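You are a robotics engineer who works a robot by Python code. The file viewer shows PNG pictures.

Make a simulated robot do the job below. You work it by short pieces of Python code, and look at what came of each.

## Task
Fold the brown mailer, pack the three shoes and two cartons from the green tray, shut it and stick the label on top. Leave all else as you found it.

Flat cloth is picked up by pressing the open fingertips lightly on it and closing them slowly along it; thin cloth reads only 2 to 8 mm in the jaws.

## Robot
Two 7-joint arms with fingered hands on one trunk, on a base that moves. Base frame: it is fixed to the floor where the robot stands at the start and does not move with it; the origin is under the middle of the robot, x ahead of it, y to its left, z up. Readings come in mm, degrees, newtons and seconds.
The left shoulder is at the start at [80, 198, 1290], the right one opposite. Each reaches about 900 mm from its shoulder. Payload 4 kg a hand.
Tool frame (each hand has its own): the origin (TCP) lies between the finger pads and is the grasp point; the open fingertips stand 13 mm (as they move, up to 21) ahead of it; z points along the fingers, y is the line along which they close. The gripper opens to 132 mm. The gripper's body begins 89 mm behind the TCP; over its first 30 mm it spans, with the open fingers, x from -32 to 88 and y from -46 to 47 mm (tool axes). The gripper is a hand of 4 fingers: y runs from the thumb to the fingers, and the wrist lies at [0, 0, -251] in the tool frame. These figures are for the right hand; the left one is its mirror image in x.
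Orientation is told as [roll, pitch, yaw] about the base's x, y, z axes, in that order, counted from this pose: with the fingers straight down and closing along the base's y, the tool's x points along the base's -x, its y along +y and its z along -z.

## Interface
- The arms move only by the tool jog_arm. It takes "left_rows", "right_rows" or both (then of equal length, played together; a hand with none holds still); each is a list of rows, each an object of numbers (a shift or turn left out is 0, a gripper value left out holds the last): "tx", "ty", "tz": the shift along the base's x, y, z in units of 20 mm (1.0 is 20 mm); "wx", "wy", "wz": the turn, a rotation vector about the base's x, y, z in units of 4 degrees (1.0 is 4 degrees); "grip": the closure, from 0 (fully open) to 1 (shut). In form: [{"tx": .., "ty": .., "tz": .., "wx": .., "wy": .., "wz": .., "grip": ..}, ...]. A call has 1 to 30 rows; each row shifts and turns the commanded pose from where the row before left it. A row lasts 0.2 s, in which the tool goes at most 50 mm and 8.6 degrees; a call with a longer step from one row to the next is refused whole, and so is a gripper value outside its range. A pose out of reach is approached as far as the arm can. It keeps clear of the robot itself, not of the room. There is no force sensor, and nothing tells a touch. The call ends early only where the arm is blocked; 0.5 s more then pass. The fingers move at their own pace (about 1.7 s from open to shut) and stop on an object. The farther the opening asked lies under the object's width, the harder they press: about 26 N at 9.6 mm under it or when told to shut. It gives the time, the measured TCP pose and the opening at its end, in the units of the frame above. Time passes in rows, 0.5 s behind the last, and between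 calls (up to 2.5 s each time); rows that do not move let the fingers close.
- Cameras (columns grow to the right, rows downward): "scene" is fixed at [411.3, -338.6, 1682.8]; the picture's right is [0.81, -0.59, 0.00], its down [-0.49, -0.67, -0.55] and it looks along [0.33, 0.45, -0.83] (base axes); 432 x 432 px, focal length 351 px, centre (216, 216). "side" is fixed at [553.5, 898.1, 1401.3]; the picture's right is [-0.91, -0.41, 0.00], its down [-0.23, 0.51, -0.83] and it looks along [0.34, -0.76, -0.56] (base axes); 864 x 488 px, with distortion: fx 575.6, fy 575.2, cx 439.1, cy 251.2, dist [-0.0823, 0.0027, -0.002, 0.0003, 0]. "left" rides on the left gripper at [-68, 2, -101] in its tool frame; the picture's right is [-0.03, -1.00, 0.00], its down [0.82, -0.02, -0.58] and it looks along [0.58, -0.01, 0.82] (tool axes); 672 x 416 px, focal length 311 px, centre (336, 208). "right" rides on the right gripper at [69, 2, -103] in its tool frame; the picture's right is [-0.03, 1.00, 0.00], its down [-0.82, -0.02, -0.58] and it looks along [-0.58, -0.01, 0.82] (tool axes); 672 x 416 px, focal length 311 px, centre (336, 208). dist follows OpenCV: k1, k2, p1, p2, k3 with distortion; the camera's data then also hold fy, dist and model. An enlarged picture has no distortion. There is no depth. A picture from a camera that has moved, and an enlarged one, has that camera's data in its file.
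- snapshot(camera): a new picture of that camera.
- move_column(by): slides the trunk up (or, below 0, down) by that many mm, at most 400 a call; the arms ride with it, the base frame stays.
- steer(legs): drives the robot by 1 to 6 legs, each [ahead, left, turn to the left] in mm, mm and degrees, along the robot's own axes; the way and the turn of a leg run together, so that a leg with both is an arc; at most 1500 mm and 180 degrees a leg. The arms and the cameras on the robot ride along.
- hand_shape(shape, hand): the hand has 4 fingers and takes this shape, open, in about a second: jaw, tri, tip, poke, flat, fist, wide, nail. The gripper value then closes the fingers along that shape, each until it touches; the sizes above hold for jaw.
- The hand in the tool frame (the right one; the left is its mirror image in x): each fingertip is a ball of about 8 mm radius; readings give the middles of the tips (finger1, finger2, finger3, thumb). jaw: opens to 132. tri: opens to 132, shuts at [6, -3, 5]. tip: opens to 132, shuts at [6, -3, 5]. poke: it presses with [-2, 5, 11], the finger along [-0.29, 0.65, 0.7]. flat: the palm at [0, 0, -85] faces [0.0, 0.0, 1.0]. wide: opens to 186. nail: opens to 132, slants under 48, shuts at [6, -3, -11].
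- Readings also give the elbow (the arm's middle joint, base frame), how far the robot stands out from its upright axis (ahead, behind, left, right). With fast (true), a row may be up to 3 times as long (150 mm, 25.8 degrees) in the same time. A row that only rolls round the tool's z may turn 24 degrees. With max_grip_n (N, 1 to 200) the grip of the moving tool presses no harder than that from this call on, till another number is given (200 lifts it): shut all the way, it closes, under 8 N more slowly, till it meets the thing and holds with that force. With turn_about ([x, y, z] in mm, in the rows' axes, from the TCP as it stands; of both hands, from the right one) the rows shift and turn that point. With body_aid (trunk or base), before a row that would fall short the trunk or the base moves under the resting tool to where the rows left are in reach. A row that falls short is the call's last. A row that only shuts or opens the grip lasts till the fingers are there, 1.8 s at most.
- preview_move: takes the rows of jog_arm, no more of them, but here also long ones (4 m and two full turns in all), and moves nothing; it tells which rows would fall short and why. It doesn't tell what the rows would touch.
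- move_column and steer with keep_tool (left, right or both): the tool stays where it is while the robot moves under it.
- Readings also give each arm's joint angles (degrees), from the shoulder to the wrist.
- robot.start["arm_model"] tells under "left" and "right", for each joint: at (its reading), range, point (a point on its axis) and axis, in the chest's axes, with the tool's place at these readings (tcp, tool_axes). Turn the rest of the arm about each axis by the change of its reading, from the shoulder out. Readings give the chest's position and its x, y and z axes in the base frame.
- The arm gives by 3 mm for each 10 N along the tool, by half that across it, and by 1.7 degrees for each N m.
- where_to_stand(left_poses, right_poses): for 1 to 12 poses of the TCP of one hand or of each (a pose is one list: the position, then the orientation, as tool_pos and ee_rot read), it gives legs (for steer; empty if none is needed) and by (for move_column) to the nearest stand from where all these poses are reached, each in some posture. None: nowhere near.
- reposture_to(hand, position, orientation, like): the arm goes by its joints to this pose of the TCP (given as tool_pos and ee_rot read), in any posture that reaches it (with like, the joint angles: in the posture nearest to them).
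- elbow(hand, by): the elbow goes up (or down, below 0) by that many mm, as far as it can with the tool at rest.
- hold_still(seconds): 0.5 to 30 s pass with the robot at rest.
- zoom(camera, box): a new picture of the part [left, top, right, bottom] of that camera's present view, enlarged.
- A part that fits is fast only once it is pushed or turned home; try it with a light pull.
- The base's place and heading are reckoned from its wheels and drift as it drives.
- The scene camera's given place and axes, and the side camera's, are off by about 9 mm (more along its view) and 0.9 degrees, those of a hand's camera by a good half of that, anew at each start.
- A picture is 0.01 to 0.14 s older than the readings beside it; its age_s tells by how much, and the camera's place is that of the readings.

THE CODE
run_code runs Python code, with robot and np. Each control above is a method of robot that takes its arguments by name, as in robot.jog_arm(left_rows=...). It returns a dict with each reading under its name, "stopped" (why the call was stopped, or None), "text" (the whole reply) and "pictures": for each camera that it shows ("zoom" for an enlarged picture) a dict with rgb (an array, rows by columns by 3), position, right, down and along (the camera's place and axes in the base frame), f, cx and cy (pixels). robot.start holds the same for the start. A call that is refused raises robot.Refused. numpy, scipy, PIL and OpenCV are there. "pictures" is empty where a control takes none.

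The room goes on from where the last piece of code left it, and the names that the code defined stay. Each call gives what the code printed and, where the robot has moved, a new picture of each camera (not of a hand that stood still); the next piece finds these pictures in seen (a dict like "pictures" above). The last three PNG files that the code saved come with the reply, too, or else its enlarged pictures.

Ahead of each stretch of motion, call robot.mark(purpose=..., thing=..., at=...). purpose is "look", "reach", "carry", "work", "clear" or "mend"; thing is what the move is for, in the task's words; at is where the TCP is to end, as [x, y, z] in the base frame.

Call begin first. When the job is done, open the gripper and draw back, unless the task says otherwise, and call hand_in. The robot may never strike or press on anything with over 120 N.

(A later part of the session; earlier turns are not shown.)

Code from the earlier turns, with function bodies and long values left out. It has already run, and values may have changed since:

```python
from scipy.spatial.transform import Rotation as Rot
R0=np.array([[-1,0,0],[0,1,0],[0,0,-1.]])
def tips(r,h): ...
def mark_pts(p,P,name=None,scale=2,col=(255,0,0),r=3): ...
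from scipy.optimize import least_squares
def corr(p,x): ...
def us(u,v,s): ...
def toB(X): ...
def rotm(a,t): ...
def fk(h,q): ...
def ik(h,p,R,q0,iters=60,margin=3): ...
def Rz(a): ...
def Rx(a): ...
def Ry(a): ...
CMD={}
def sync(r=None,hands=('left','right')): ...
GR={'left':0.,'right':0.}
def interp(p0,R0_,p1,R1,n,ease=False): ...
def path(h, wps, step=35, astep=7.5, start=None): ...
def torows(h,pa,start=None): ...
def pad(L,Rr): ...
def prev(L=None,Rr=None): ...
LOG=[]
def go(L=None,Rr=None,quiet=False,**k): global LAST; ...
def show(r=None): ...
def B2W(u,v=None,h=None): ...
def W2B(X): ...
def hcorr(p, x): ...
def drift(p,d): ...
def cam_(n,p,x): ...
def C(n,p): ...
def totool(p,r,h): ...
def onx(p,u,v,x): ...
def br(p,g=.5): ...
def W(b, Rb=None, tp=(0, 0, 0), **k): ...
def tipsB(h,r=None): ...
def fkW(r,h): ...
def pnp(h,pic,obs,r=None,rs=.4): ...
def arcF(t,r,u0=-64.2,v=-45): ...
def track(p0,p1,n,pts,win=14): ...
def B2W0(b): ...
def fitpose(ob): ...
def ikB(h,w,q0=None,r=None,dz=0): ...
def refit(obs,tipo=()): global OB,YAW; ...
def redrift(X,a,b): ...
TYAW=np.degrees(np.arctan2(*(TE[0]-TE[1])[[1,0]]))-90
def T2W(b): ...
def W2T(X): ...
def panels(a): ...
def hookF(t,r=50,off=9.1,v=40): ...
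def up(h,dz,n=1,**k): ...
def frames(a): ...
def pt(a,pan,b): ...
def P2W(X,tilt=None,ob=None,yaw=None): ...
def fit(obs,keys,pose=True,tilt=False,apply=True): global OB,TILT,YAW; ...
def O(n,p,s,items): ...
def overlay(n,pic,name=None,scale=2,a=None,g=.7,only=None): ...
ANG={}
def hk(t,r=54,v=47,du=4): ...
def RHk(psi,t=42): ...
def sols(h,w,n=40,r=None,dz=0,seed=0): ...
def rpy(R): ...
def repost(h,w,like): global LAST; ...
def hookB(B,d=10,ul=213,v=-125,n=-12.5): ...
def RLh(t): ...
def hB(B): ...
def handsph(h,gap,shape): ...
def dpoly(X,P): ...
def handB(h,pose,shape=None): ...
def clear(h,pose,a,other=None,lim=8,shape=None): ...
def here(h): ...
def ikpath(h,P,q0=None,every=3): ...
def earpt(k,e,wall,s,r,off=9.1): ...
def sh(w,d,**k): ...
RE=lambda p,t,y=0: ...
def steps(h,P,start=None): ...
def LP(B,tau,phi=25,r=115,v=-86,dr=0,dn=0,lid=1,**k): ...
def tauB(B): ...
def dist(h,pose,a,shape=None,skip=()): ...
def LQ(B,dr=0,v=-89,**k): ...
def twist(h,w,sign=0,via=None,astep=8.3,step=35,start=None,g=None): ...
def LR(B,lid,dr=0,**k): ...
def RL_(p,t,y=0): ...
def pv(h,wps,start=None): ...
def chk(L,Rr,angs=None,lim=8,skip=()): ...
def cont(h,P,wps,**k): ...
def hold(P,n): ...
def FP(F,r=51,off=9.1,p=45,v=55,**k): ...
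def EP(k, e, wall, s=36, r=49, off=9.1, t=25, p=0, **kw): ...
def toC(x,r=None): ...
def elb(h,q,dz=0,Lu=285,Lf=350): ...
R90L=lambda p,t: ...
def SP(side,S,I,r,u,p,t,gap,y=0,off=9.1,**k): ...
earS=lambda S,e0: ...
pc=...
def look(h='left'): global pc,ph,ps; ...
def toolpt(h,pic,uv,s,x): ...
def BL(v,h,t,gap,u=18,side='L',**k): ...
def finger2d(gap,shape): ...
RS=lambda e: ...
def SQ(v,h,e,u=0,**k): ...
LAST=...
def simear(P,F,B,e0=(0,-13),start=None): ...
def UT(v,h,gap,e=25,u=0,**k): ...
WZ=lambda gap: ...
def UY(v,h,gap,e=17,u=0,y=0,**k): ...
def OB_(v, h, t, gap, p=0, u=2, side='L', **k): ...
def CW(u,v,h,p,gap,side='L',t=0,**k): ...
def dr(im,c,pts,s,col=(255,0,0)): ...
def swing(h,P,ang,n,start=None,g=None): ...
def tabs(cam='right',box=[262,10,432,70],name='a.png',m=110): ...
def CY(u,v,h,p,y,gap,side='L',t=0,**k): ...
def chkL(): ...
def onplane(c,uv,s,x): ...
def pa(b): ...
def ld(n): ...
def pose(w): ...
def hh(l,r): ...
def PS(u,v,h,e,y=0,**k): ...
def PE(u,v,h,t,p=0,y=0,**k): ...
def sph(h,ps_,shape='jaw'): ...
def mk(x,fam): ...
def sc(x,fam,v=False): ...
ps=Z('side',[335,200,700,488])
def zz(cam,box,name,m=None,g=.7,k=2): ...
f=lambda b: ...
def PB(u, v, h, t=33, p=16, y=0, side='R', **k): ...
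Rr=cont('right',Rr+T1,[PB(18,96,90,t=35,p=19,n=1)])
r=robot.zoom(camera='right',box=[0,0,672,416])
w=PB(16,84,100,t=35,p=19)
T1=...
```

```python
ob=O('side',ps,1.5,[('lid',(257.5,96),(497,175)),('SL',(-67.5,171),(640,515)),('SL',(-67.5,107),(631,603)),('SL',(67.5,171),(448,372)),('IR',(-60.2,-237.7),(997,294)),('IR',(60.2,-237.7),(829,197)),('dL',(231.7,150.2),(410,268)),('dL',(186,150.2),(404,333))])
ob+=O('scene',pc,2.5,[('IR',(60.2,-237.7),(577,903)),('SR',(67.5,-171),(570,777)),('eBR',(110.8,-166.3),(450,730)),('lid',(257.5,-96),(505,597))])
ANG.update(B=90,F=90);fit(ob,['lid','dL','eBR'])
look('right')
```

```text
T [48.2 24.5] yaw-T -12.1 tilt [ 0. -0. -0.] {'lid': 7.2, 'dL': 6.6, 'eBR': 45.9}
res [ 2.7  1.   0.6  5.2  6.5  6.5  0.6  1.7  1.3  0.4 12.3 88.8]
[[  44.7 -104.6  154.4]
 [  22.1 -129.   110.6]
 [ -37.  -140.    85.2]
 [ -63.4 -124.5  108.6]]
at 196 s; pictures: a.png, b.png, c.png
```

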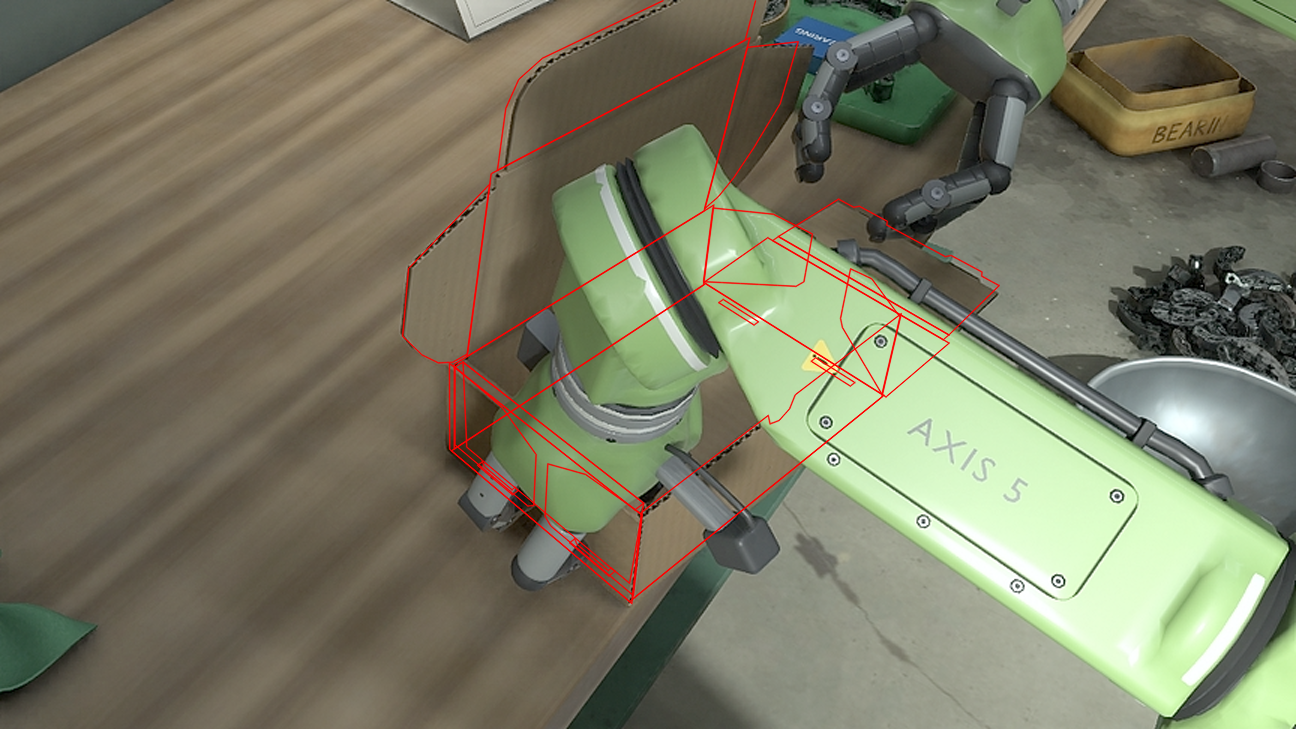

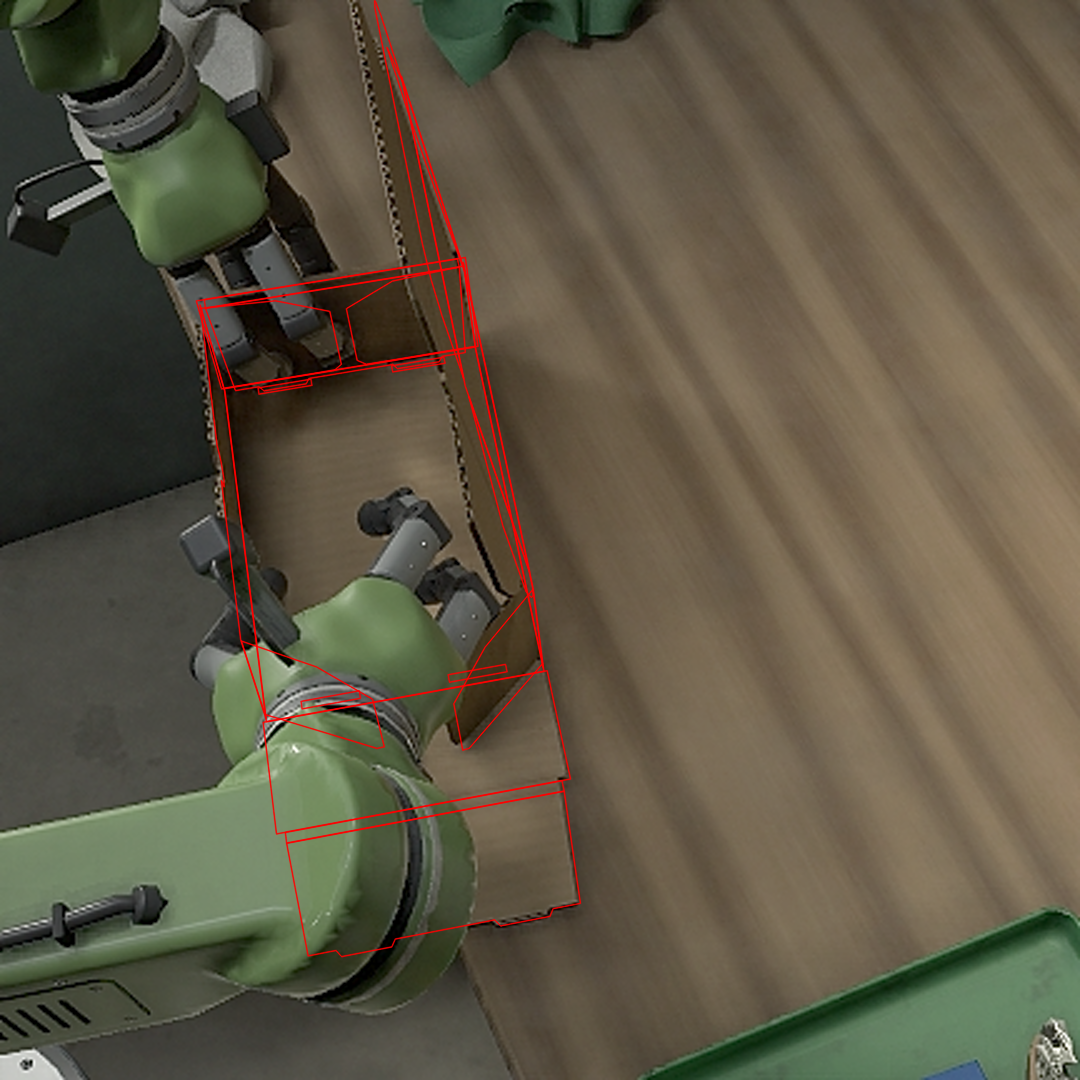

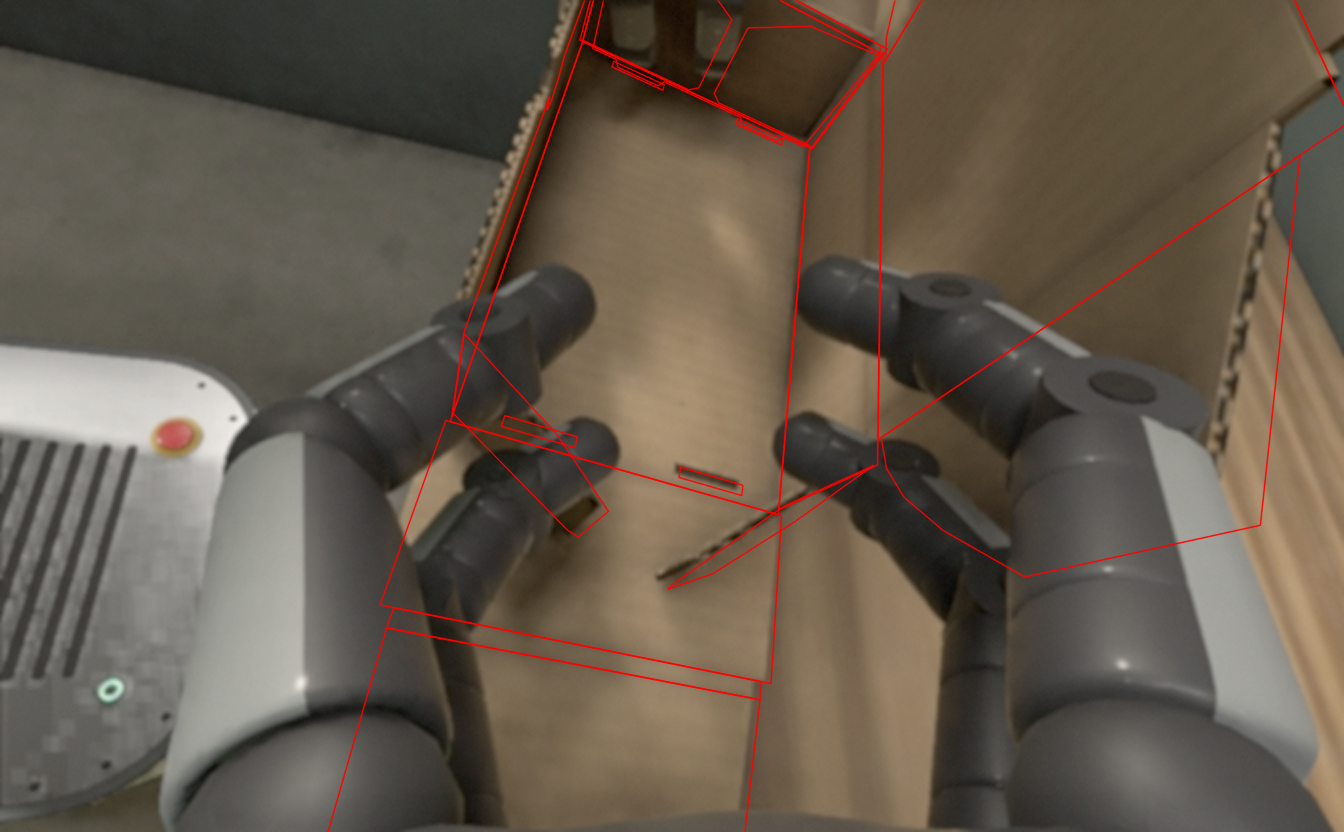

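```python
OB=B2W((-1.5,0,0))[:2];YAW=TYAW-11.6;ANG.update(lid=8,dL=7,dR=5,eBR=50);sync(LAST,['left'])
print(tipsB('left'))
PN=panels(ANG);l=here('left');l=(l[0],l[1],1-4/132);X,r1,n1=sph('left',l)
out=[]
for t in(30,35,40,45):
  for p in(15,20,25,30):
    for y in(-10,0,10,20):
      for u in(17,20,23):
        r=pose(PB(u,101,75,t=t,p=p,y=y));Y,r2,n2=sph('right',r)
        D=(np.linalg.norm(X[:,None]-Y[None],axis=2)-r1[:,None]-r2[None]).min();dl=min((dpoly(Y,PN[k])-r2).min() for k in('lid','T','dL','B'))
        out.append((round(min(D-5,dl+1),1),t,p,y,u,round(D,1),round(dl,1)))
for t in(30,35,40,45):print(sorted([o for o in out if o[1]==t],reverse=True)[:3])
```

```text
[[-36.2  96.1  22.3]
 [ -0.9  98.7  33.7]
 [ -0.1 116.6  29.4]
 [-35.4 114.9  16. ]]
[(np.float64(-3.8), 30, 25, 0, 23, np.float64(2.5), np.float64(-4.8)), (np.float64(-5.5), 30, 25, 0, 20, np.float64(-0.5), np.float64(-1.8)), (np.float64(-5.9), 30, 15, -10, 17, np.float64(1.0), np.float64(-6.9))]
[(np.float64(-1.3), 35, 20, -10, 20, np.float64(3.7), np.float64(0.2)), (np.float64(-1.7), 35, 20, -10, 23, np.float64(5.7), np.float64(-2.7)), (np.float64(-3.9), 35, 25, 0, 20, np.float64(1.1), np.float64(-2.5))]
[(np.float64(-0.5), 40, 20, -10, 20, np.float64(4.5), np.float64(0.2)), (np.float64(-1.7), 40, 20, -10, 23, np.float64(7.4), np.float64(-2.7)), (np.float64(-3.1), 40, 25, -10, 23, np.float64(1.9), np.float64(-2.8))]
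[(np.float64(0.8), 45, 20, -10, 20, np.float64(5.8), np.float64(-0.1)), (np.float64(-1.9), 45, 20, -10, 17, np.float64(3.1), np.float64(2.9)), (np.float64(-2.1), 45, 20, -10, 23, np.float64(8.5), np.float64(-3.1))]
at 196 s; pictures: none, as the robot has not moved
```

```python
def ikp(h,P,dz=0,every=2,q0=None):
    q=np.array(q0 if q0 is not None else LAST[h+'_joint angles']);o=[]
    for i,(p,R,g) in enumerate([here(h)]+P):
        q,e=ikB(h,dict(p=p,R=R),q,dz=dz)
        if i%every==0 or i==len(P) or e>1:o.append((i,q.round().astype(int).tolist())+((round(float(e),1),) if e>1 else ()))
    return o
w=PB(17,80,100,t=34,p=20,y=-10)
T1=twist('right',w,via=B2W((-8,-25,112)),astep=8.3,step=40);g0=GR['right'];print(g0)
T1=[(p,R,min(1,g0+(1-g0)*(i+1)/3)) for i,(p,R,g) in enumerate(T1)]
Rr=cont('right',T1,[PB(22,95,90,t=34,p=20,y=-10,n=1)])
for dz in(0,40,60):print(dz,ikp('right',Rr,dz),ikp('left',[],dz))
steps('right',Rr);chk(None,Rr,lim=8)
```

```text
1.0
0 [(0, [16, -43, 83, 57, 98, -114, 18]), (2, [6, -45, 80, 68, 84, -102, 7]), (4, [-5, -43, 77, 73, 70, -93, -1]), (6, [-15, -38, 74, 73, 55, -88, -7]), (8, [-24, -29, 72, 68, 43, -86, -12]), (10, [-30, -18, 68, 61, 32, -87, -19]), (11, [-31, -14, 65, 58, 31, -84, -19])] [(0, [2, -29, 67, 69, 49, -109, -67])]
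40 [(0, [16, -40, 77, 55, 96, -111, 12]), (2, [6, -43, 75, 65, 83, -97, 0]), (4, [-5, -42, 72, 70, 68, -87, -7]), (6, [-15, -37, 70, 70, 54, -81, -12]), (8, [-24, -29, 68, 66, 41, -79, -16]), (10, [-30, -18, 64, 59, 30, -80, -22]), (11, [-31, -14, 61, 56, 29, -77, -22])] [(0, [2, -27, 61, 67, 46, -102, -71])]
60 [(0, [16, -38, 74, 53, 95, -109, 8]), (2, [6, -41, 72, 63, 82, -95, -3]), (4, [-5, -41, 70, 68, 68, -85, -10]), (6, [-15, -36, 68, 69, 53, -78, -15]), (8, [-24, -28, 66, 65, 40, -76, -19]), (10, [-30, -18, 62, 58, 29, -76, -24]), (11, [-31, -14, 59, 55, 27, -73, -24])] [(0, [2, -26, 58, 67, 44, -99, -74])]
right 11 rows, max step 22 mm (row 0), 8.1 deg (row 9)
7 ['R HAND:ball+c/prox+o 22']
8 ['R HAND:ball+c/prox+o 15']
9 ['R lid:ball+o -0', 'R T:box 4', 'R HAND:pip+c/palm 13']
10 ['R lid:ball+o -4', 'R T:box -1', 'R dL:ball+o -0', 'R HAND:prox+c/palm 11']
at 196 s; pictures: none, as the robot has not moved
```

```python
def ikfix(h,w,j3,q0):
    A=np.array(LAST['chest axes']).T;c=np.array(LAST['chest position']);p=A.T@(w[0]-c);R=A.T@w[1]
    def f(x):
        q=np.r_[x[:2],j3,x[2:]];P_,R_,_,_=fk(h,q);return np.r_[P_-p,200*Rot.from_matrix(R@R_.T).as_rotvec()]
    o=least_squares(f,np.r_[q0[:2],q0[3:]]);q=np.r_[o.x[:2],j3,o.x[2:]];return q.round(),fk(h,q)[2][3].round(),round(o.cost,1)
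for j3 in(20,35,50,65,80,92):print(ikfix('right',Rr[1],j3,np.array([6,-45,80,68,84,-102,7.])))
qs=np.array([r[h+'_joint angles'][:4] for r in LOG for h in('left','right')]);hs=[(i,h) for i,r in enumerate(LOG) for h in('left','right')]
for k in np.argsort(qs[:,1])[:24]:print(hs[k],qs[k],bool(LOG[hs[k][0]]['stopped']))
```

```text
(array([   6.,  -11.,   20.,  111.,   91., -117.,   28.]), array([ 107., -201., -325.]), np.float64(0.0))
(array([   6.,  -20.,   35.,  101.,   90., -114.,   24.]), array([ 102., -200., -310.]), np.float64(0.0))
(array([   6.,  -28.,   50.,   91.,   88., -111.,   19.]), array([  95., -200., -290.]), np.float64(0.0))
(array([   6.,  -37.,   65.,   79.,   86., -107.,   13.]), array([  89., -199., -265.]), np.float64(0.0))
(array([   6.,  -45.,   80.,   67.,   84., -102.,    6.]), array([  85., -199., -236.]), np.float64(0.0))
(array([  6., -52.,  92.,  57.,  83., -98.,   1.]), array([  84., -199., -209.]), np.float64(0.0))
(31, 'left') [  4.  -54.   53.4 112. ] True
(29, 'left') [-40.7 -53.7  44.9 113.5] False
(37, 'left') [-12.6 -52.3  22.9 117. ] False
(5, 'right') [-51.4 -49.6  45.8 102.3] False
(32, 'left') [  5.7 -48.7  64.1  97.7] True
(8, 'left') [-41.  -47.8  40.5 106.9] False
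(35, 'left') [-14.4 -46.1  69.4  91.7] False
(18, 'left') [-35.4 -45.   44.5 106.8] False
(26, 'left') [  1.8 -44.8  67.3  97.5] True
(19, 'left') [-35.4 -44.6  43.7 106.2] False
(0, 'right') [-31.  -44.   94.   66.4] False
(68, 'right') [ 15.8 -43.   82.9  57.5] True
(30, 'left') [-29.4 -42.3  45.8 104.1] False
(51, 'right') [ 12.6 -40.   72.   43.5] False
(28, 'left') [  7.3 -39.8  72.8  86.8] False
(27, 'left') [  7.3 -39.3  72.2  86.6] False
(11, 'left') [-18.3 -39.   44.6 105.7] False
(10, 'left') [-19.5 -38.7  38.5 103.2] False
(53, 'left') [ -6.3 -38.3  49.6  90.5] False
(50, 'left') [ -6.3 -38.3  49.6  90.4] False
(52, 'left') [ -6.3 -38.3  49.6  90.5] False
(1, 'right') [-35.2 -38.2  63.2  80.6] False
(51, 'left') [ -5.5 -38.   49.8  90.3] False
(17, 'left') [-28.8 -37.8  52.   98.6] False
at 196 s; pictures: none, as the robot has not moved
```

```python
w=PB(14,78,100,t=34,p=21,y=-10)
robot.mark(purpose='mend',thing='right arm posture, on the way to the left side wall',at=CMD['right'][0].tolist())
r=robot.elbow(hand='right',by=-65);LAST=r;LOG.append(r);print(r['stopped']);sync(r,['right']);show(r)
T1=twist('right',w,via=B2W((-10,-25,112)),astep=8.3,step=40)
Rr=cont('right',[(p,R,1.) for p,R,g in T1],[PB(19,94,89,t=34,p=21,y=-10,n=1)])
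print(ikp('right',Rr));steps('right',Rr);chk(None,Rr,lim=5)
```

```text
None
left B [-18.5 104.9  26. ] err [-0.3  0.2  0. ] aerr 0.2 gap 24.4 q [2, -31, 69, 68, 49, -109, -67]
right B [ -15.8 -127.   111.9] err [0. 0. 0.] aerr 0.0 gap 39.9 q [16, -42, 81, 60, 98, -116, 20]
t 196.7 chest z 1282.8
[(0, [15, -42, 80, 60, 98, -115, 19]), (2, [5, -44, 77, 71, 84, -103, 8]), (4, [-6, -42, 74, 76, 69, -94, 0]), (6, [-16, -37, 72, 76, 55, -89, -6]), (8, [-24, -29, 69, 72, 42, -87, -11]), (10, [-30, -18, 66, 65, 32, -88, -18]), (11, [-32, -14, 63, 62, 30, -85, -18])]
right 11 rows, max step 21 mm (row 0), 8.2 deg (row 3)
8 ['R HAND:ball+c/prox+o 13']
9 ['R lid:ball+o 3', 'R HAND:pip+c/palm 10']
10 ['R lid:ball+o -1', 'R dL:ball+o 2', 'R HAND:prox+c/palm 7']
at 197 s; pictures: scene, side
```

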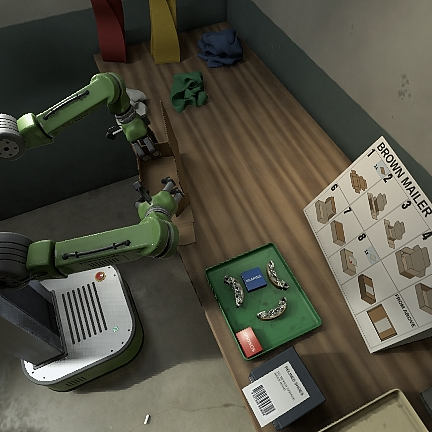

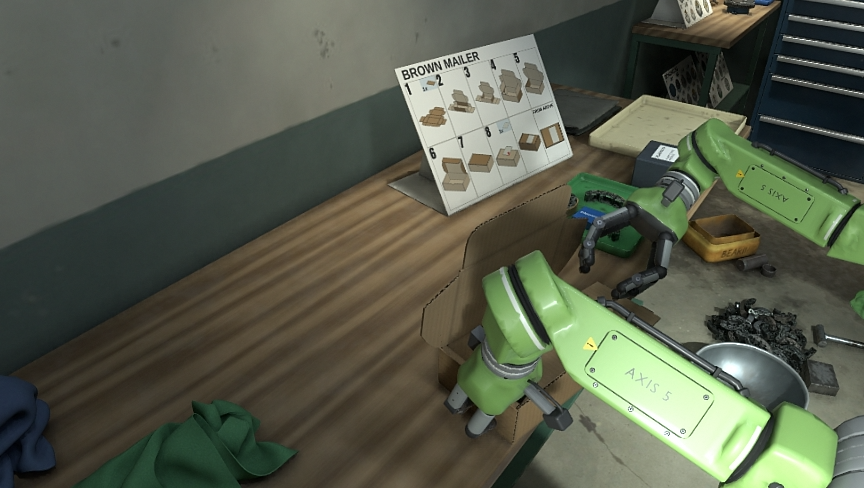

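```python
print(r['text']);print(toC(np.array(r['right_elbow'])))
for i,x in enumerate(LOG):
    print(i,toC(np.array(x['left_elbow']),x).round(),toC(np.array(x['right_elbow']),x).round(),'S' if x['stopped'] else '') if i>=24 else 0
```

```text
time: 196.7
left_tool_pos: [719.0, 438.3, 845.8]
left_ee_rot: [9.9, 18.8, 157.3]
left_finger_gap: 24.4
left_shape: jaw
left_fingertips: [[-18.4, 9.0, 1.6], [18.1, 9.9, 0.4], [18.5, -9.5, -0.7], [-19.3, -10.9, -0.2]]
left_joint angles: [1.8, -30.8, 69.4, 67.8, 48.8, -109.2, -66.9]
left_elbow: [362.4, 563.7, 1029.2]
right_tool_pos: [626.0, 225.8, 931.7]
right_ee_rot: [37.2, 50.6, -73.6]
right_finger_gap: 39.9
right_shape: wide
right_fingertips: [[18.6, 28.1, 5.4], [-18.4, 28.8, 5.5], [-18.1, -27.5, 5.1], [17.9, -28.9, 6.1]]
right_joint angles: [15.7, -42.1, 80.7, 60.1, 98.4, -115.6, 19.6]
right_elbow: [254.0, 174.2, 1048.7]
trunk travel left (down, up): [-696.0, 144.0]
robot x, y, heading: [197.3, 396.1, -12.1]
stands out: [535.0, 275.0, 275.0, 337.0]
chest position: [197.8, 395.9, 1282.8]
chest axes: [[0.9776, -0.2105, -0.0013], [0.2105, 0.9776, 0.0], [0.0013, -0.0003, 1.0]]
[ 101.9 -204.9 -234. ]
24 [ 180.  158. -265.] [ 295. -229. -186.] 
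25 [ 180.  157. -257.] [ 253. -238. -234.] 
26 [  55.  195. -258.] [ 238. -240. -239.] S
27 [  94.  201. -250.] [ 170. -214. -272.] 
28 [  95.  200. -252.] [ 291. -243. -210.] 
29 [ -17.  277. -271.] [ 230. -125. -257.] 
30 [  24.  228. -289.] [ 231. -125. -257.] 
31 [ -24.  191. -265.] [ 228. -122. -254.] S
32 [  33.  192. -264.] [ 231. -122. -248.] S
33 [ 234.  237. -228.] [ 233. -124. -248.] 
34 [ 214.  228. -231.] [ 233. -122. -247.] 
35 [  62.  204. -258.] [ 219. -141. -254.] 
36 [ -60.  257. -299.] [ 220. -140. -257.] 
37 [ -98.  237. -267.] [ 219. -141. -255.] 
38 [ 198.  201. -184.] [ 218. -141. -254.] 
39 [ 199.  195. -193.] [ 217. -144. -253.] 
40 [ 197.  200. -195.] [ 216. -141. -251.] 
41 [ 199.  195. -194.] [ 222. -138. -250.] 
42 [ 197.  193. -194.] [ 205. -263. -224.] 
43 [ 197.  193. -194.] [ 182. -233. -236.] 
44 [ 197.  209. -200.] [ 181. -224. -245.] 
45 [ 196.  208. -201.] [ 161. -217. -246.] 
46 [ 196.  208. -201.] [ 121. -208. -246.] 
47 [ 212.  215. -198.] [ 125. -208. -248.] 
48 [ 160.  195. -237.] [ 130. -208. -248.] 
49 [ 159.  193. -229.] [ 126. -208. -251.] 
50 [  41.  200. -287.] [ 141. -217. -249.] 
51 [  43.  200. -289.] [  89. -199. -253.] 
52 [  42.  203. -289.] [ 183. -231. -245.] 
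53 [  42.  203. -289.] [ 138. -211. -248.] 
54 [  52.  201. -291.] [ 161. -219. -247.] 
55 [  46.  200. -297.] [ 160. -216. -251.] 
56 [  48.  200. -297.] [ 157. -214. -249.] 
57 [  43.  200. -298.] [ 160. -216. -250.] 
58 [  40.  197. -302.] [ 161. -219. -250.] 
59 [  69.  196. -297.] [ 161. -218. -252.] 
60 [  67.  198. -300.] [ 161. -217. -252.] 
61 [  55.  200. -296.] [ 160. -220. -251.] 
62 [  55.  199. -296.] [ 159. -219. -250.] 
63 [  63.  200. -295.] [ 163. -215. -251.] 
64 [  62.  199. -297.] [ 164. -216. -251.] 
65 [  66.  200. -297.] [ 165. -215. -250.] 
66 [  49.  202. -293.] [ 161. -216. -250.] 
67 [ 123.  196. -260.] [ 161. -217. -250.] 
68 [ 127.  199. -257.] [  98. -204. -229.] S
69 [ 126.  199. -253.] [ 102. -205. -234.]
at 197 s; pictures: none, as the robot has not moved
```

```python
print(W2B(CMD['right'][0]-251*CMD['right'][1][:,2]),W2B(np.array(LAST['chest position'])+np.array(LAST['chest axes']).T@[78.6,-198.4,0]))
Rb0=Rz(YAW).T@CMD['right'][1]@R0.T;print(Rot.from_matrix(Rb0).as_euler('xyz',degrees=True))
w=PB(14,78,100,t=34,p=21,y=-10);Rb1=RE(21,34,-10)
from scipy.spatial.transform import Slerp
sl=Slerp([0,1],Rot.from_matrix([Rb0,Rb1]))
for s,dp,b in((.3,12,(-8,-80,105)),(.3,16,(-5,-70,105)),(.4,14,(0,-50,105)),(.4,18,(-5,-50,105))):
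    m=W(b,Ry(dp)@sl(s).as_matrix(),g=1.)
    Rr=path('right',[m,w,PB(19,94,89,t=34,p=21,y=-10,n=1)],step=40,astep=8.2)
    print(s,dp,len(Rr),[(i,q[:2]) for i,q in ikp('right',Rr,every=1)]);chk(None,Rr[:-2],lim=8)
```

```text
[ -30.2 -343.1  238.8] [-357.5 -325.6  462.9]
[ 37.2  50.6 -49.3]
0.3 12 13 [(0, [15, -42]), (1, [11, -39]), (2, [7, -36]), (3, [3, -32]), (4, [-1, -31]), (5, [-5, -29]), (6, [-8, -28]), (7, [-12, -26]), (8, [-16, -24]), (9, [-20, -23]), (10, [-24, -21]), (11, [-27, -18]), (12, [-30, -16]), (13, [-32, -13])]
1 ['R dR:prox+o 7']
2 ['R dR:mcp+o 1']
3 ['R lid:prox+o 6', 'R dR:mcp+o 1']
4 ['R lid:prox+o 4', 'R T:mcp+o 7', 'R dR:mcp+o 3']
5 ['R lid:mcp+o 3', 'R T:palm 2', 'R dR:palm 7']
6 ['R lid:pip+o 4', 'R T:palm 4']
7 ['R lid:pip+o 5', 'R T:box -5']
8 ['R lid:pip+o 6', 'R T:box -8']
9 ['R lid:pip+o 8', 'R T:box -3']
10 ['R lid:ball+o 6', 'R T:box 2', 'R HAND:ball+c/prox+o 18']
0.3 16 12 [(0, [15, -42]), (1, [9, -36]), (2, [2, -28]), (3, [-1, -27]), (4, [-5, -26]), (5, [-9, -25]), (6, [-13, -24]), (7, [-17, -23]), (8, [-20, -21]), (9, [-24, -19]), (10, [-27, -18]), (11, [-30, -16]), (12, [-32, -13])]
0 ['R dR:prox+o 7']
1 ['R lid:pip+o 4', 'R dR:mcp+o -7']
2 ['R lid:prox+o 0', 'R dR:mcp+o -6']
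3 ['R lid:mcp+o -4', 'R T:mcp+o -1', 'R dR:mcp+o -4']
4 ['R lid:mcp+o -2', 'R T:palm -4', 'R dR:palm 3']
5 ['R lid:pip+o 1', 'R T:palm -1']
6 ['R lid:pip+o 2', 'R T:box -12']
7 ['R lid:pip+o 4', 'R T:box -11']
8 ['R lid:pip+o 6', 'R T:box -6']
9 ['R lid:ball+o 6', 'R T:box 1', 'R HAND:ball+c/prox+o 17']
0.4 14 12 [(0, [15, -42]), (1, [9, -37]), (2, [3, -32]), (3, [-2, -27]), (4, [-6, -26]), (5, [-10, -25]), (6, [-13, -24]), (7, [-17, -22]), (8, [-20, -21]), (9, [-24, -19]), (10, [-27, -18]), (11, [-30, -16]), (12, [-32, -13])]
1 ['R lid:pip+o 8', 'R dR:mcp+o 0']
2 ['R lid:prox+o -2', 'R dR:mcp+o -7']
3 ['R lid:palm -5', 'R T:palm -3', 'R dR:mcp+o -4']
4 ['R lid:mcp+o -2', 'R T:palm -5', 'R dR:palm 6']
5 ['R lid:pip+o 1', 'R T:palm -1']
6 ['R lid:pip+o 2', 'R T:box -14']
7 ['R lid:pip+o 4', 'R T:box -11']
8 ['R lid:pip+o 7', 'R T:box -6', 'R HAND:ball+c/prox+o 23']
9 ['R lid:ball+o 6', 'R T:box 1', 'R HAND:ball+c/prox+o 17']
0.4 18 12 [(0, [15, -42]), (1, [9, -37]), (2, [3, -32]), (3, [-2, -25]), (4, [-6, -25]), (5, [-9, -24]), (6, [-13, -23]), (7, [-17, -21]), (8, [-20, -20]), (9, [-24, -19]), (10, [-27, -17]), (11, [-30, -16]), (12, [-32, -12])]
1 ['R dR:mcp+o -0']
2 ['R lid:prox+o -0', 'R dR:palm -7']
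3 ['R lid:palm -6', 'R T:palm -4', 'R dR:palm -5']
4 ['R lid:palm -3', 'R T:palm -7', 'R dR:palm 5']
5 ['R lid:mcp+o 1', 'R T:palm -3']
6 ['R lid:pip+o 3', 'R T:box -15']
7 ['R lid:pip+o 5', 'R T:box -13']
8 ['R lid:pip+o 7', 'R T:box -7', 'R HAND:ball+c/prox+o 22']
9 ['R lid:ball+o 6', 'R T:box 1', 'R HAND:ball+c/prox+o 17']
at 197 s; pictures: none, as the robot has not moved
```

```python
ANG.update(dR=15)
m=W((-18,-78,106),Ry(6)@sl(.25).as_matrix(),g=1.);m2=W((-6,10,106),Ry(-1)@sl(.68).as_matrix(),g=1.)
Rr=path('right',[m,m2,w,PB(18,94,89,t=34,p=21,y=-10,n=1)],step=40,astep=8.2)
print(len(Rr),[(i,q[:2]) for i,q in ikp('right',Rr,every=1)]);chk(None,Rr,lim=7);steps('right',Rr)
```

```text
12 [(0, [15, -42]), (1, [9, -40]), (2, [3, -38]), (3, [-1, -37]), (4, [-6, -36]), (5, [-11, -35]), (6, [-15, -33]), (7, [-20, -31]), (8, [-23, -28]), (9, [-26, -24]), (10, [-28, -21]), (11, [-30, -17]), (12, [-32, -14])]
0 ['R dR:prox+o 7']
8 ['R HAND:ball+c/prox+o 16']
9 ['R HAND:ball+c/prox+o 13']
10 ['R lid:ball+o 3', 'R HAND:pip+c/palm 10']
11 ['R lid:ball+o 0', 'R T:box 6', 'R dL:ball+o 3', 'R HAND:prox+c/palm 6']
right 12 rows, max step 25 mm (row 0), 8.1 deg (row 2)
at 197 s; pictures: none, as the robot has not moved
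```

```python
Rr=path('right',[m,m2,PB(15,82,95,t=34,p=21,y=-10)],step=40,astep=8.2)
robot.mark(purpose='reach',thing='top of the left side wall',at=Rr[-1][0].tolist())
r=go(None,Rr);look('right')
```

```text
left B [-18.4 105.3  25.9] err [-0.1  0.5 -0.1] aerr 0.2 gap 24.3 q [2, -32, 71, 66, 48, -108, -68]
right B [ 29.5  68.9 101.6] err [-0.8 -0.6  0.4] aerr 0.4 gap 0.1 q [-31, -17, 63, 66, 32, -87, -18]
t 200.1 chest z 1285.0
[[ 14.1  80.   94.7]
 [ 48.   71.1 105.4]
 [ 48.7  63.5 100.9]
 [ 14.2  71.9  90.9]]
at 200 s; pictures: scene, right, side, a.png, b.png, c.png
```

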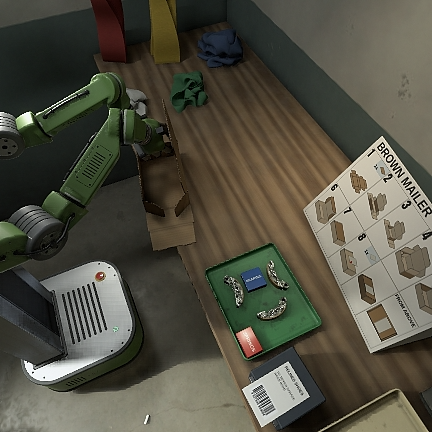

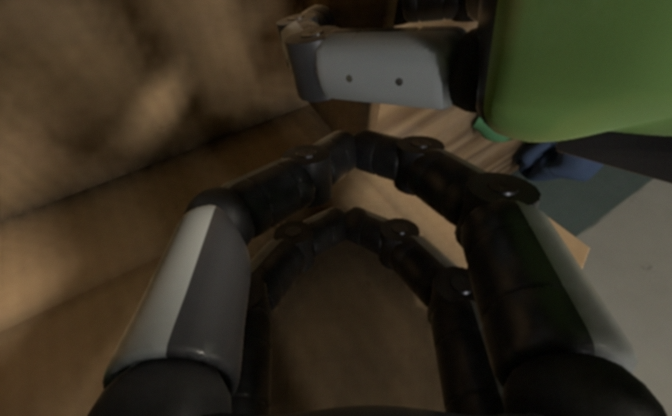

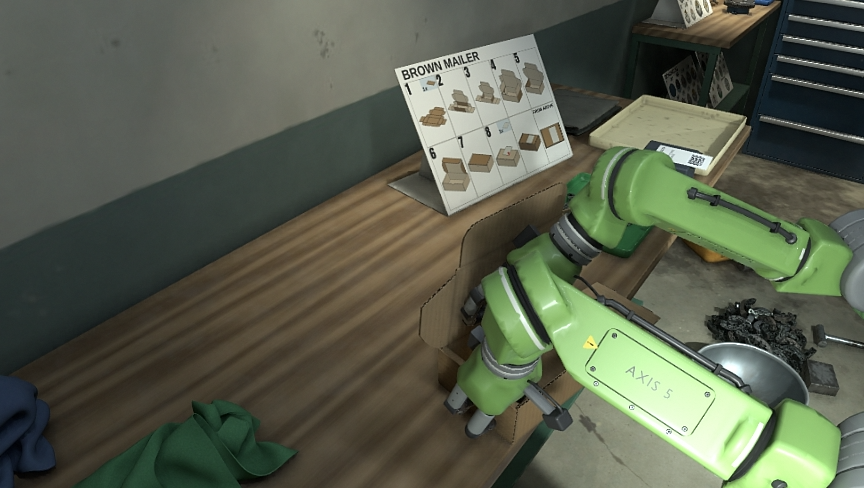

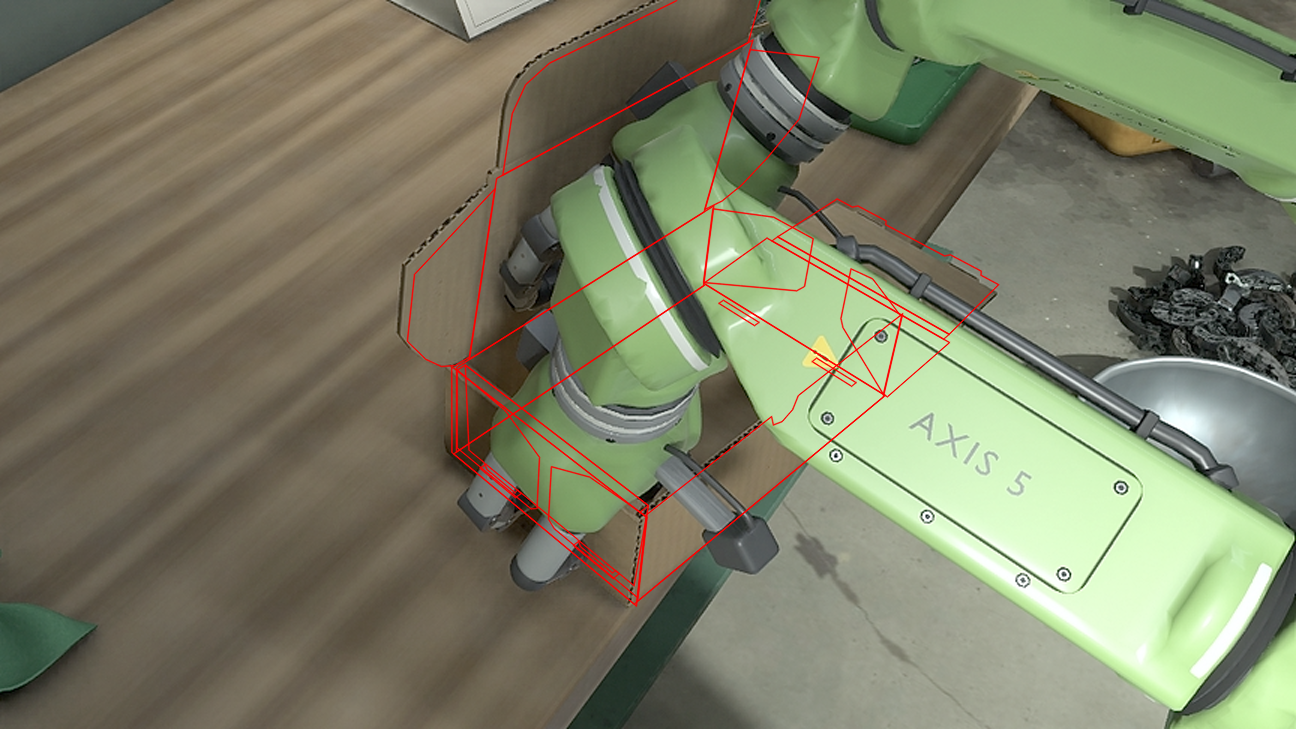

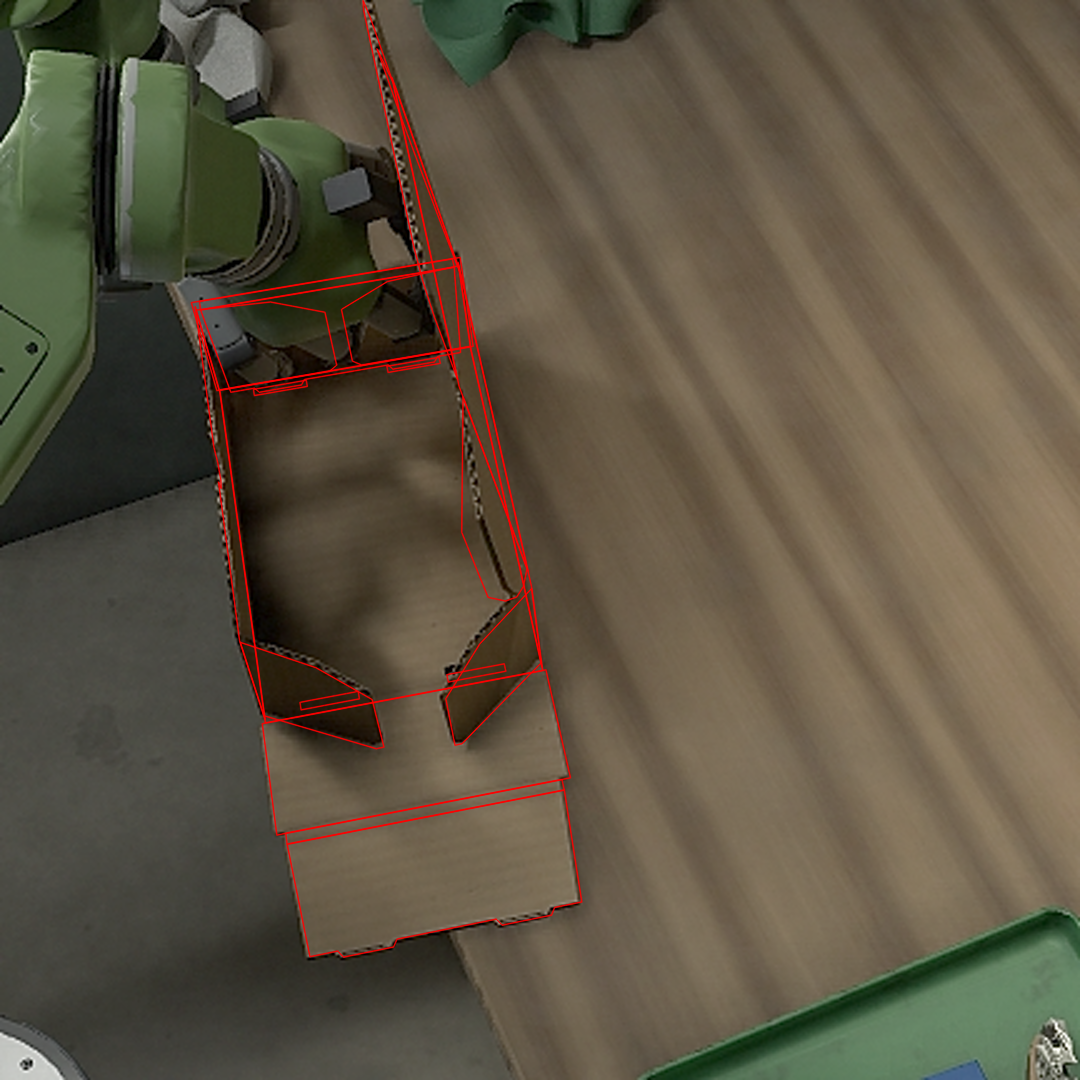

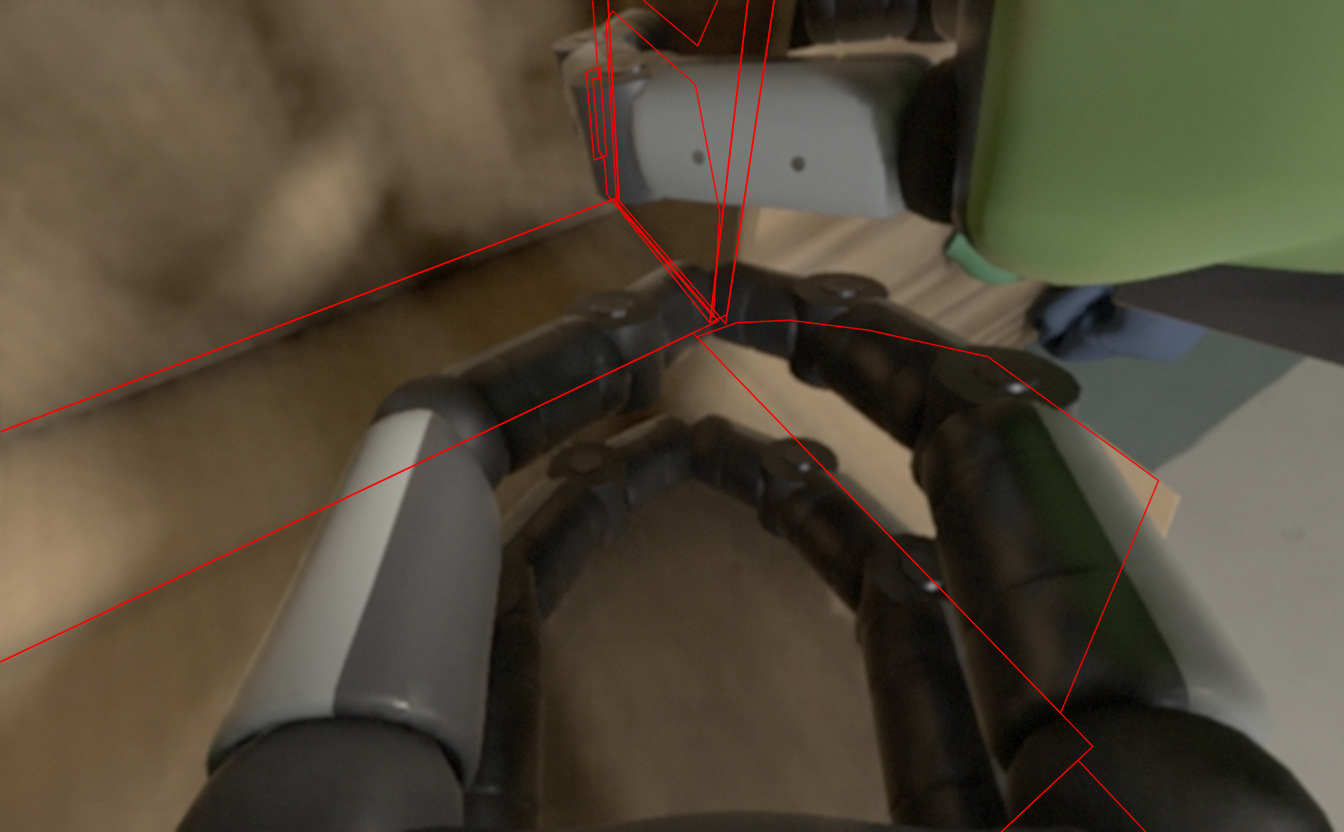

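```python
l=here('left');l=(l[0],l[1],1-4/132)
for u in(19,22,25):
  for t in(34,38):
    for p in(17,21):
        q=pose(PB(u,105.5,74,t=t,p=p,y=-10));print(u,t,p,hh(l,q),hh(l,pose(PB(u,105.5,82,t=t,p=p,y=-10))),clear('right',q,dict(ANG,lid=6.5,dL=5),lim=0))
zz('left',[255,170,367,240],'a.png',k=1);zz('left',[150,150,500,416],'b.png',k=1.8);zz('side',[420,270,540,390],'c.png',k=1.2);
```

```text
19 34 17 (np.float64(0.7), 'palm', 'cam') (np.float64(2.8), 'palm', 'cam') ['SL:ball+c -0', 'sL:ball+c -0', 'IL:ball-c -0']
19 34 21 (np.float64(-1.0), 'palm', 'cam') (np.float64(0.0), 'palm', 'cam') ['SL:ball+c -0', 'sL:ball+c -0']
19 38 17 (np.float64(5.6), 'palm', 'prox+c') (np.float64(7.0), 'palm', 'prox+c') ['SL:ball+c -0', 'sL:ball-c -1', 'IL:ball-c -1']
19 38 21 (np.float64(1.0), 'palm', 'prox+c') (np.float64(2.3), 'palm', 'prox+c') ['SL:ball+c -0', 'sL:ball-c -1', 'IL:ball-c -1']
22 34 17 (np.float64(1.1), 'palm', 'cam') (np.float64(3.2), 'palm', 'cam') ['lid:ball-o -1', 'T:box -2', 'dL:ball+o -2', 'SL:ball+c -0', 'sL:ball+c -0', 'IL:ball-c -0']
22 34 21 (np.float64(-0.9), 'palm', 'cam') (np.float64(0.1), 'palm', 'cam') ['lid:ball-o -1', 'dL:ball+o -1', 'SL:ball+c -0', 'sL:ball+c -0']
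22 38 17 (np.float64(7.1), 'palm', 'cam') (np.float64(8.2), 'palm', 'cam') ['lid:ball-o -1', 'T:box -1', 'dL:ball+o -2', 'SL:ball+c -0', 'sL:ball-c -1', 'IL:ball-c -1']
22 38 21 (np.float64(3.8), 'palm', 'prox+c') (np.float64(5.2), 'palm', 'prox+c') ['lid:ball-o -1', 'dL:ball+o -1', 'SL:ball+c -0', 'sL:ball-c -1', 'IL:ball-c -1']
25 34 17 (np.float64(1.8), 'palm', 'cam') (np.float64(3.9), 'palm', 'cam') ['lid:ball-o -4', 'T:box -5', 'dL:ball+o -5', 'SL:ball+c -0', 'sL:ball+c -0', 'IL:ball-c -0']
25 34 21 (np.float64(-0.6), 'palm', 'cam') (np.float64(0.4), 'palm', 'cam') ['lid:ball-o -4', 'dL:ball+o -4', 'SL:ball+c -0', 'sL:ball+c -0']
25 38 17 (np.float64(7.6), 'palm', 'cam') (np.float64(8.8), 'palm', 'cam') ['lid:ball-o -4', 'T:box -4', 'dL:ball+o -5', 'SL:ball+c -0', 'sL:ball-c -1', 'IL:ball-c -1']
25 38 21 (np.float64(4.6), 'palm', 'cam') (np.float64(6.2), 'palm', 'cam') ['lid:ball-o -4', 'dL:ball+o -4', 'SL:ball+c -0', 'sL:ball-c -1', 'IL:ball-c -1']
at 200 s; pictures: a.png, b.png, c.png
```

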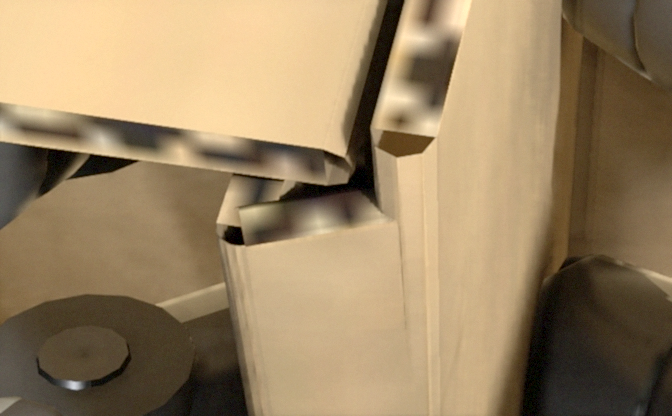

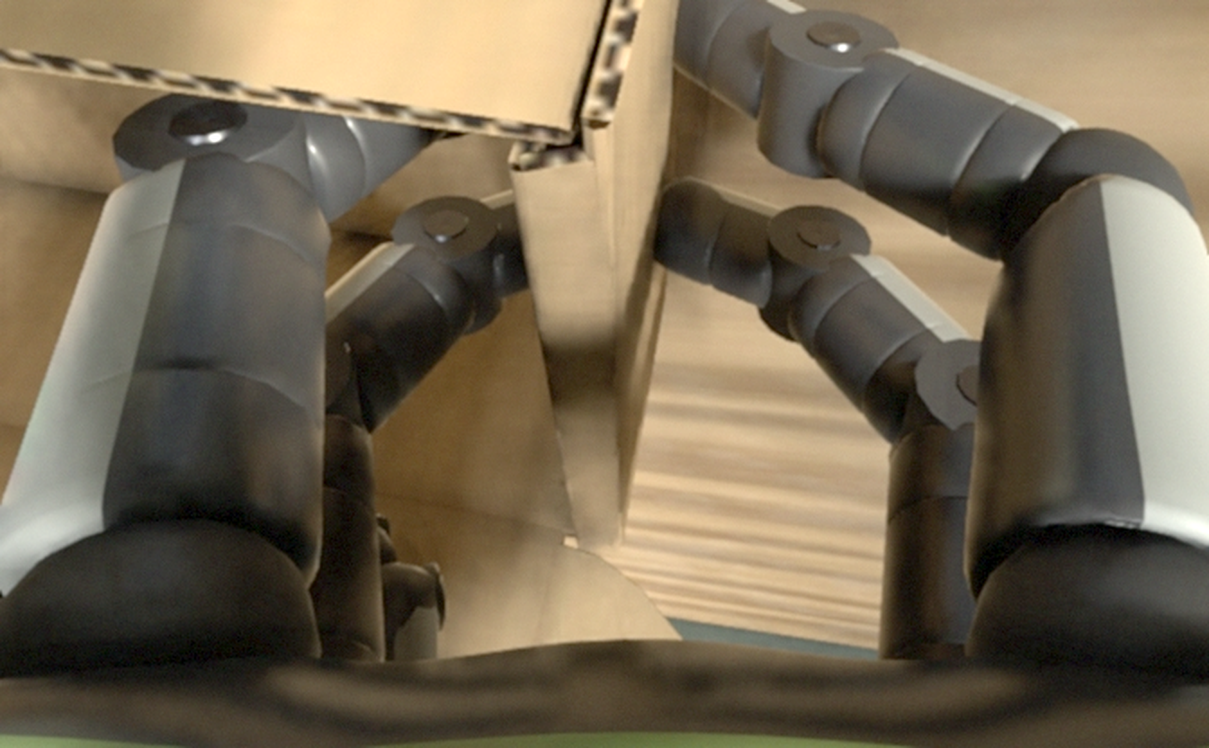

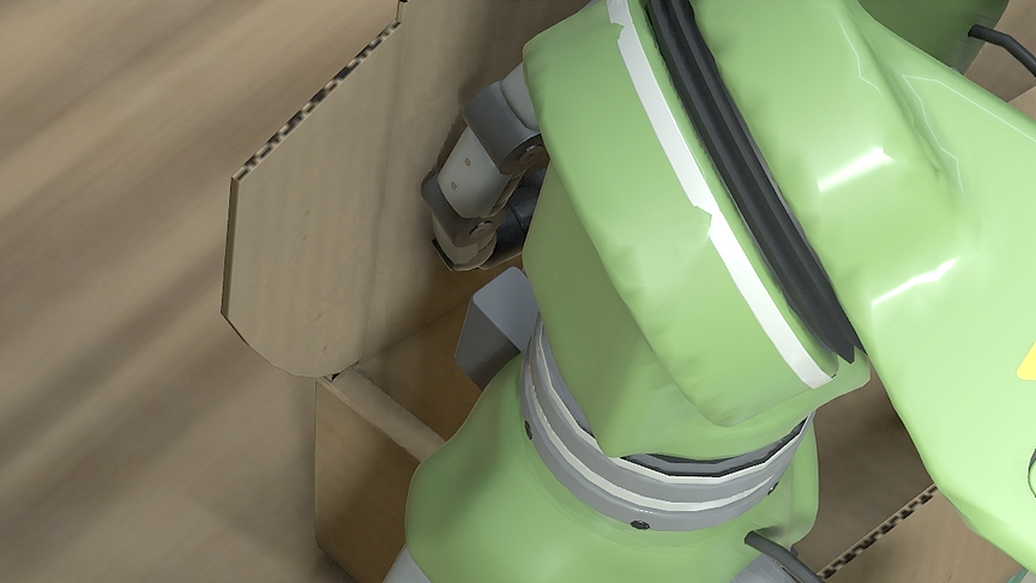

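```python
kw=dict(t=38,p=18,y=-10)
Rr=path('right',[PB(20,103,85,n=2,**kw),PB(21,105,72,n=2,**kw)])
robot.mark(purpose='reach',thing='top of the left side wall',at=Rr[-1][0].tolist())
r=go(None,Rr);print(tipsB('right'),r['chest axes'][0])
def chk2(): zz('left',[255,170,367,240],'a.png',k=1);zz('left',[220,180,420,400],'b.png',k=1.6);zz('side',[420,290,520,390],'c.png',k=1.2)
chk2()
```

```text
left B [-19.2 104.7  25. ] err [-1.1  0.3 -1. ] aerr 0.2 gap 23.7 q [2, -32, 71, 66, 48, -108, -68]
right B [36.9 92.5 81. ] err [ 0.3 -0.4  4.3] aerr 0.4 gap 0.1 q [-30, -12, 58, 62, 35, -80, -23]
t 201.5 chest z 1285.8
[[ 21.  104.9  76.3]
 [ 54.8  95.7  84.8]
 [ 56.2  87.7  79.1]
 [ 21.1  95.9  71.2]] [0.9776, -0.2105, -0.0012]
at 201 s; pictures: scene, right, side, a.png, b.png, c.png
```

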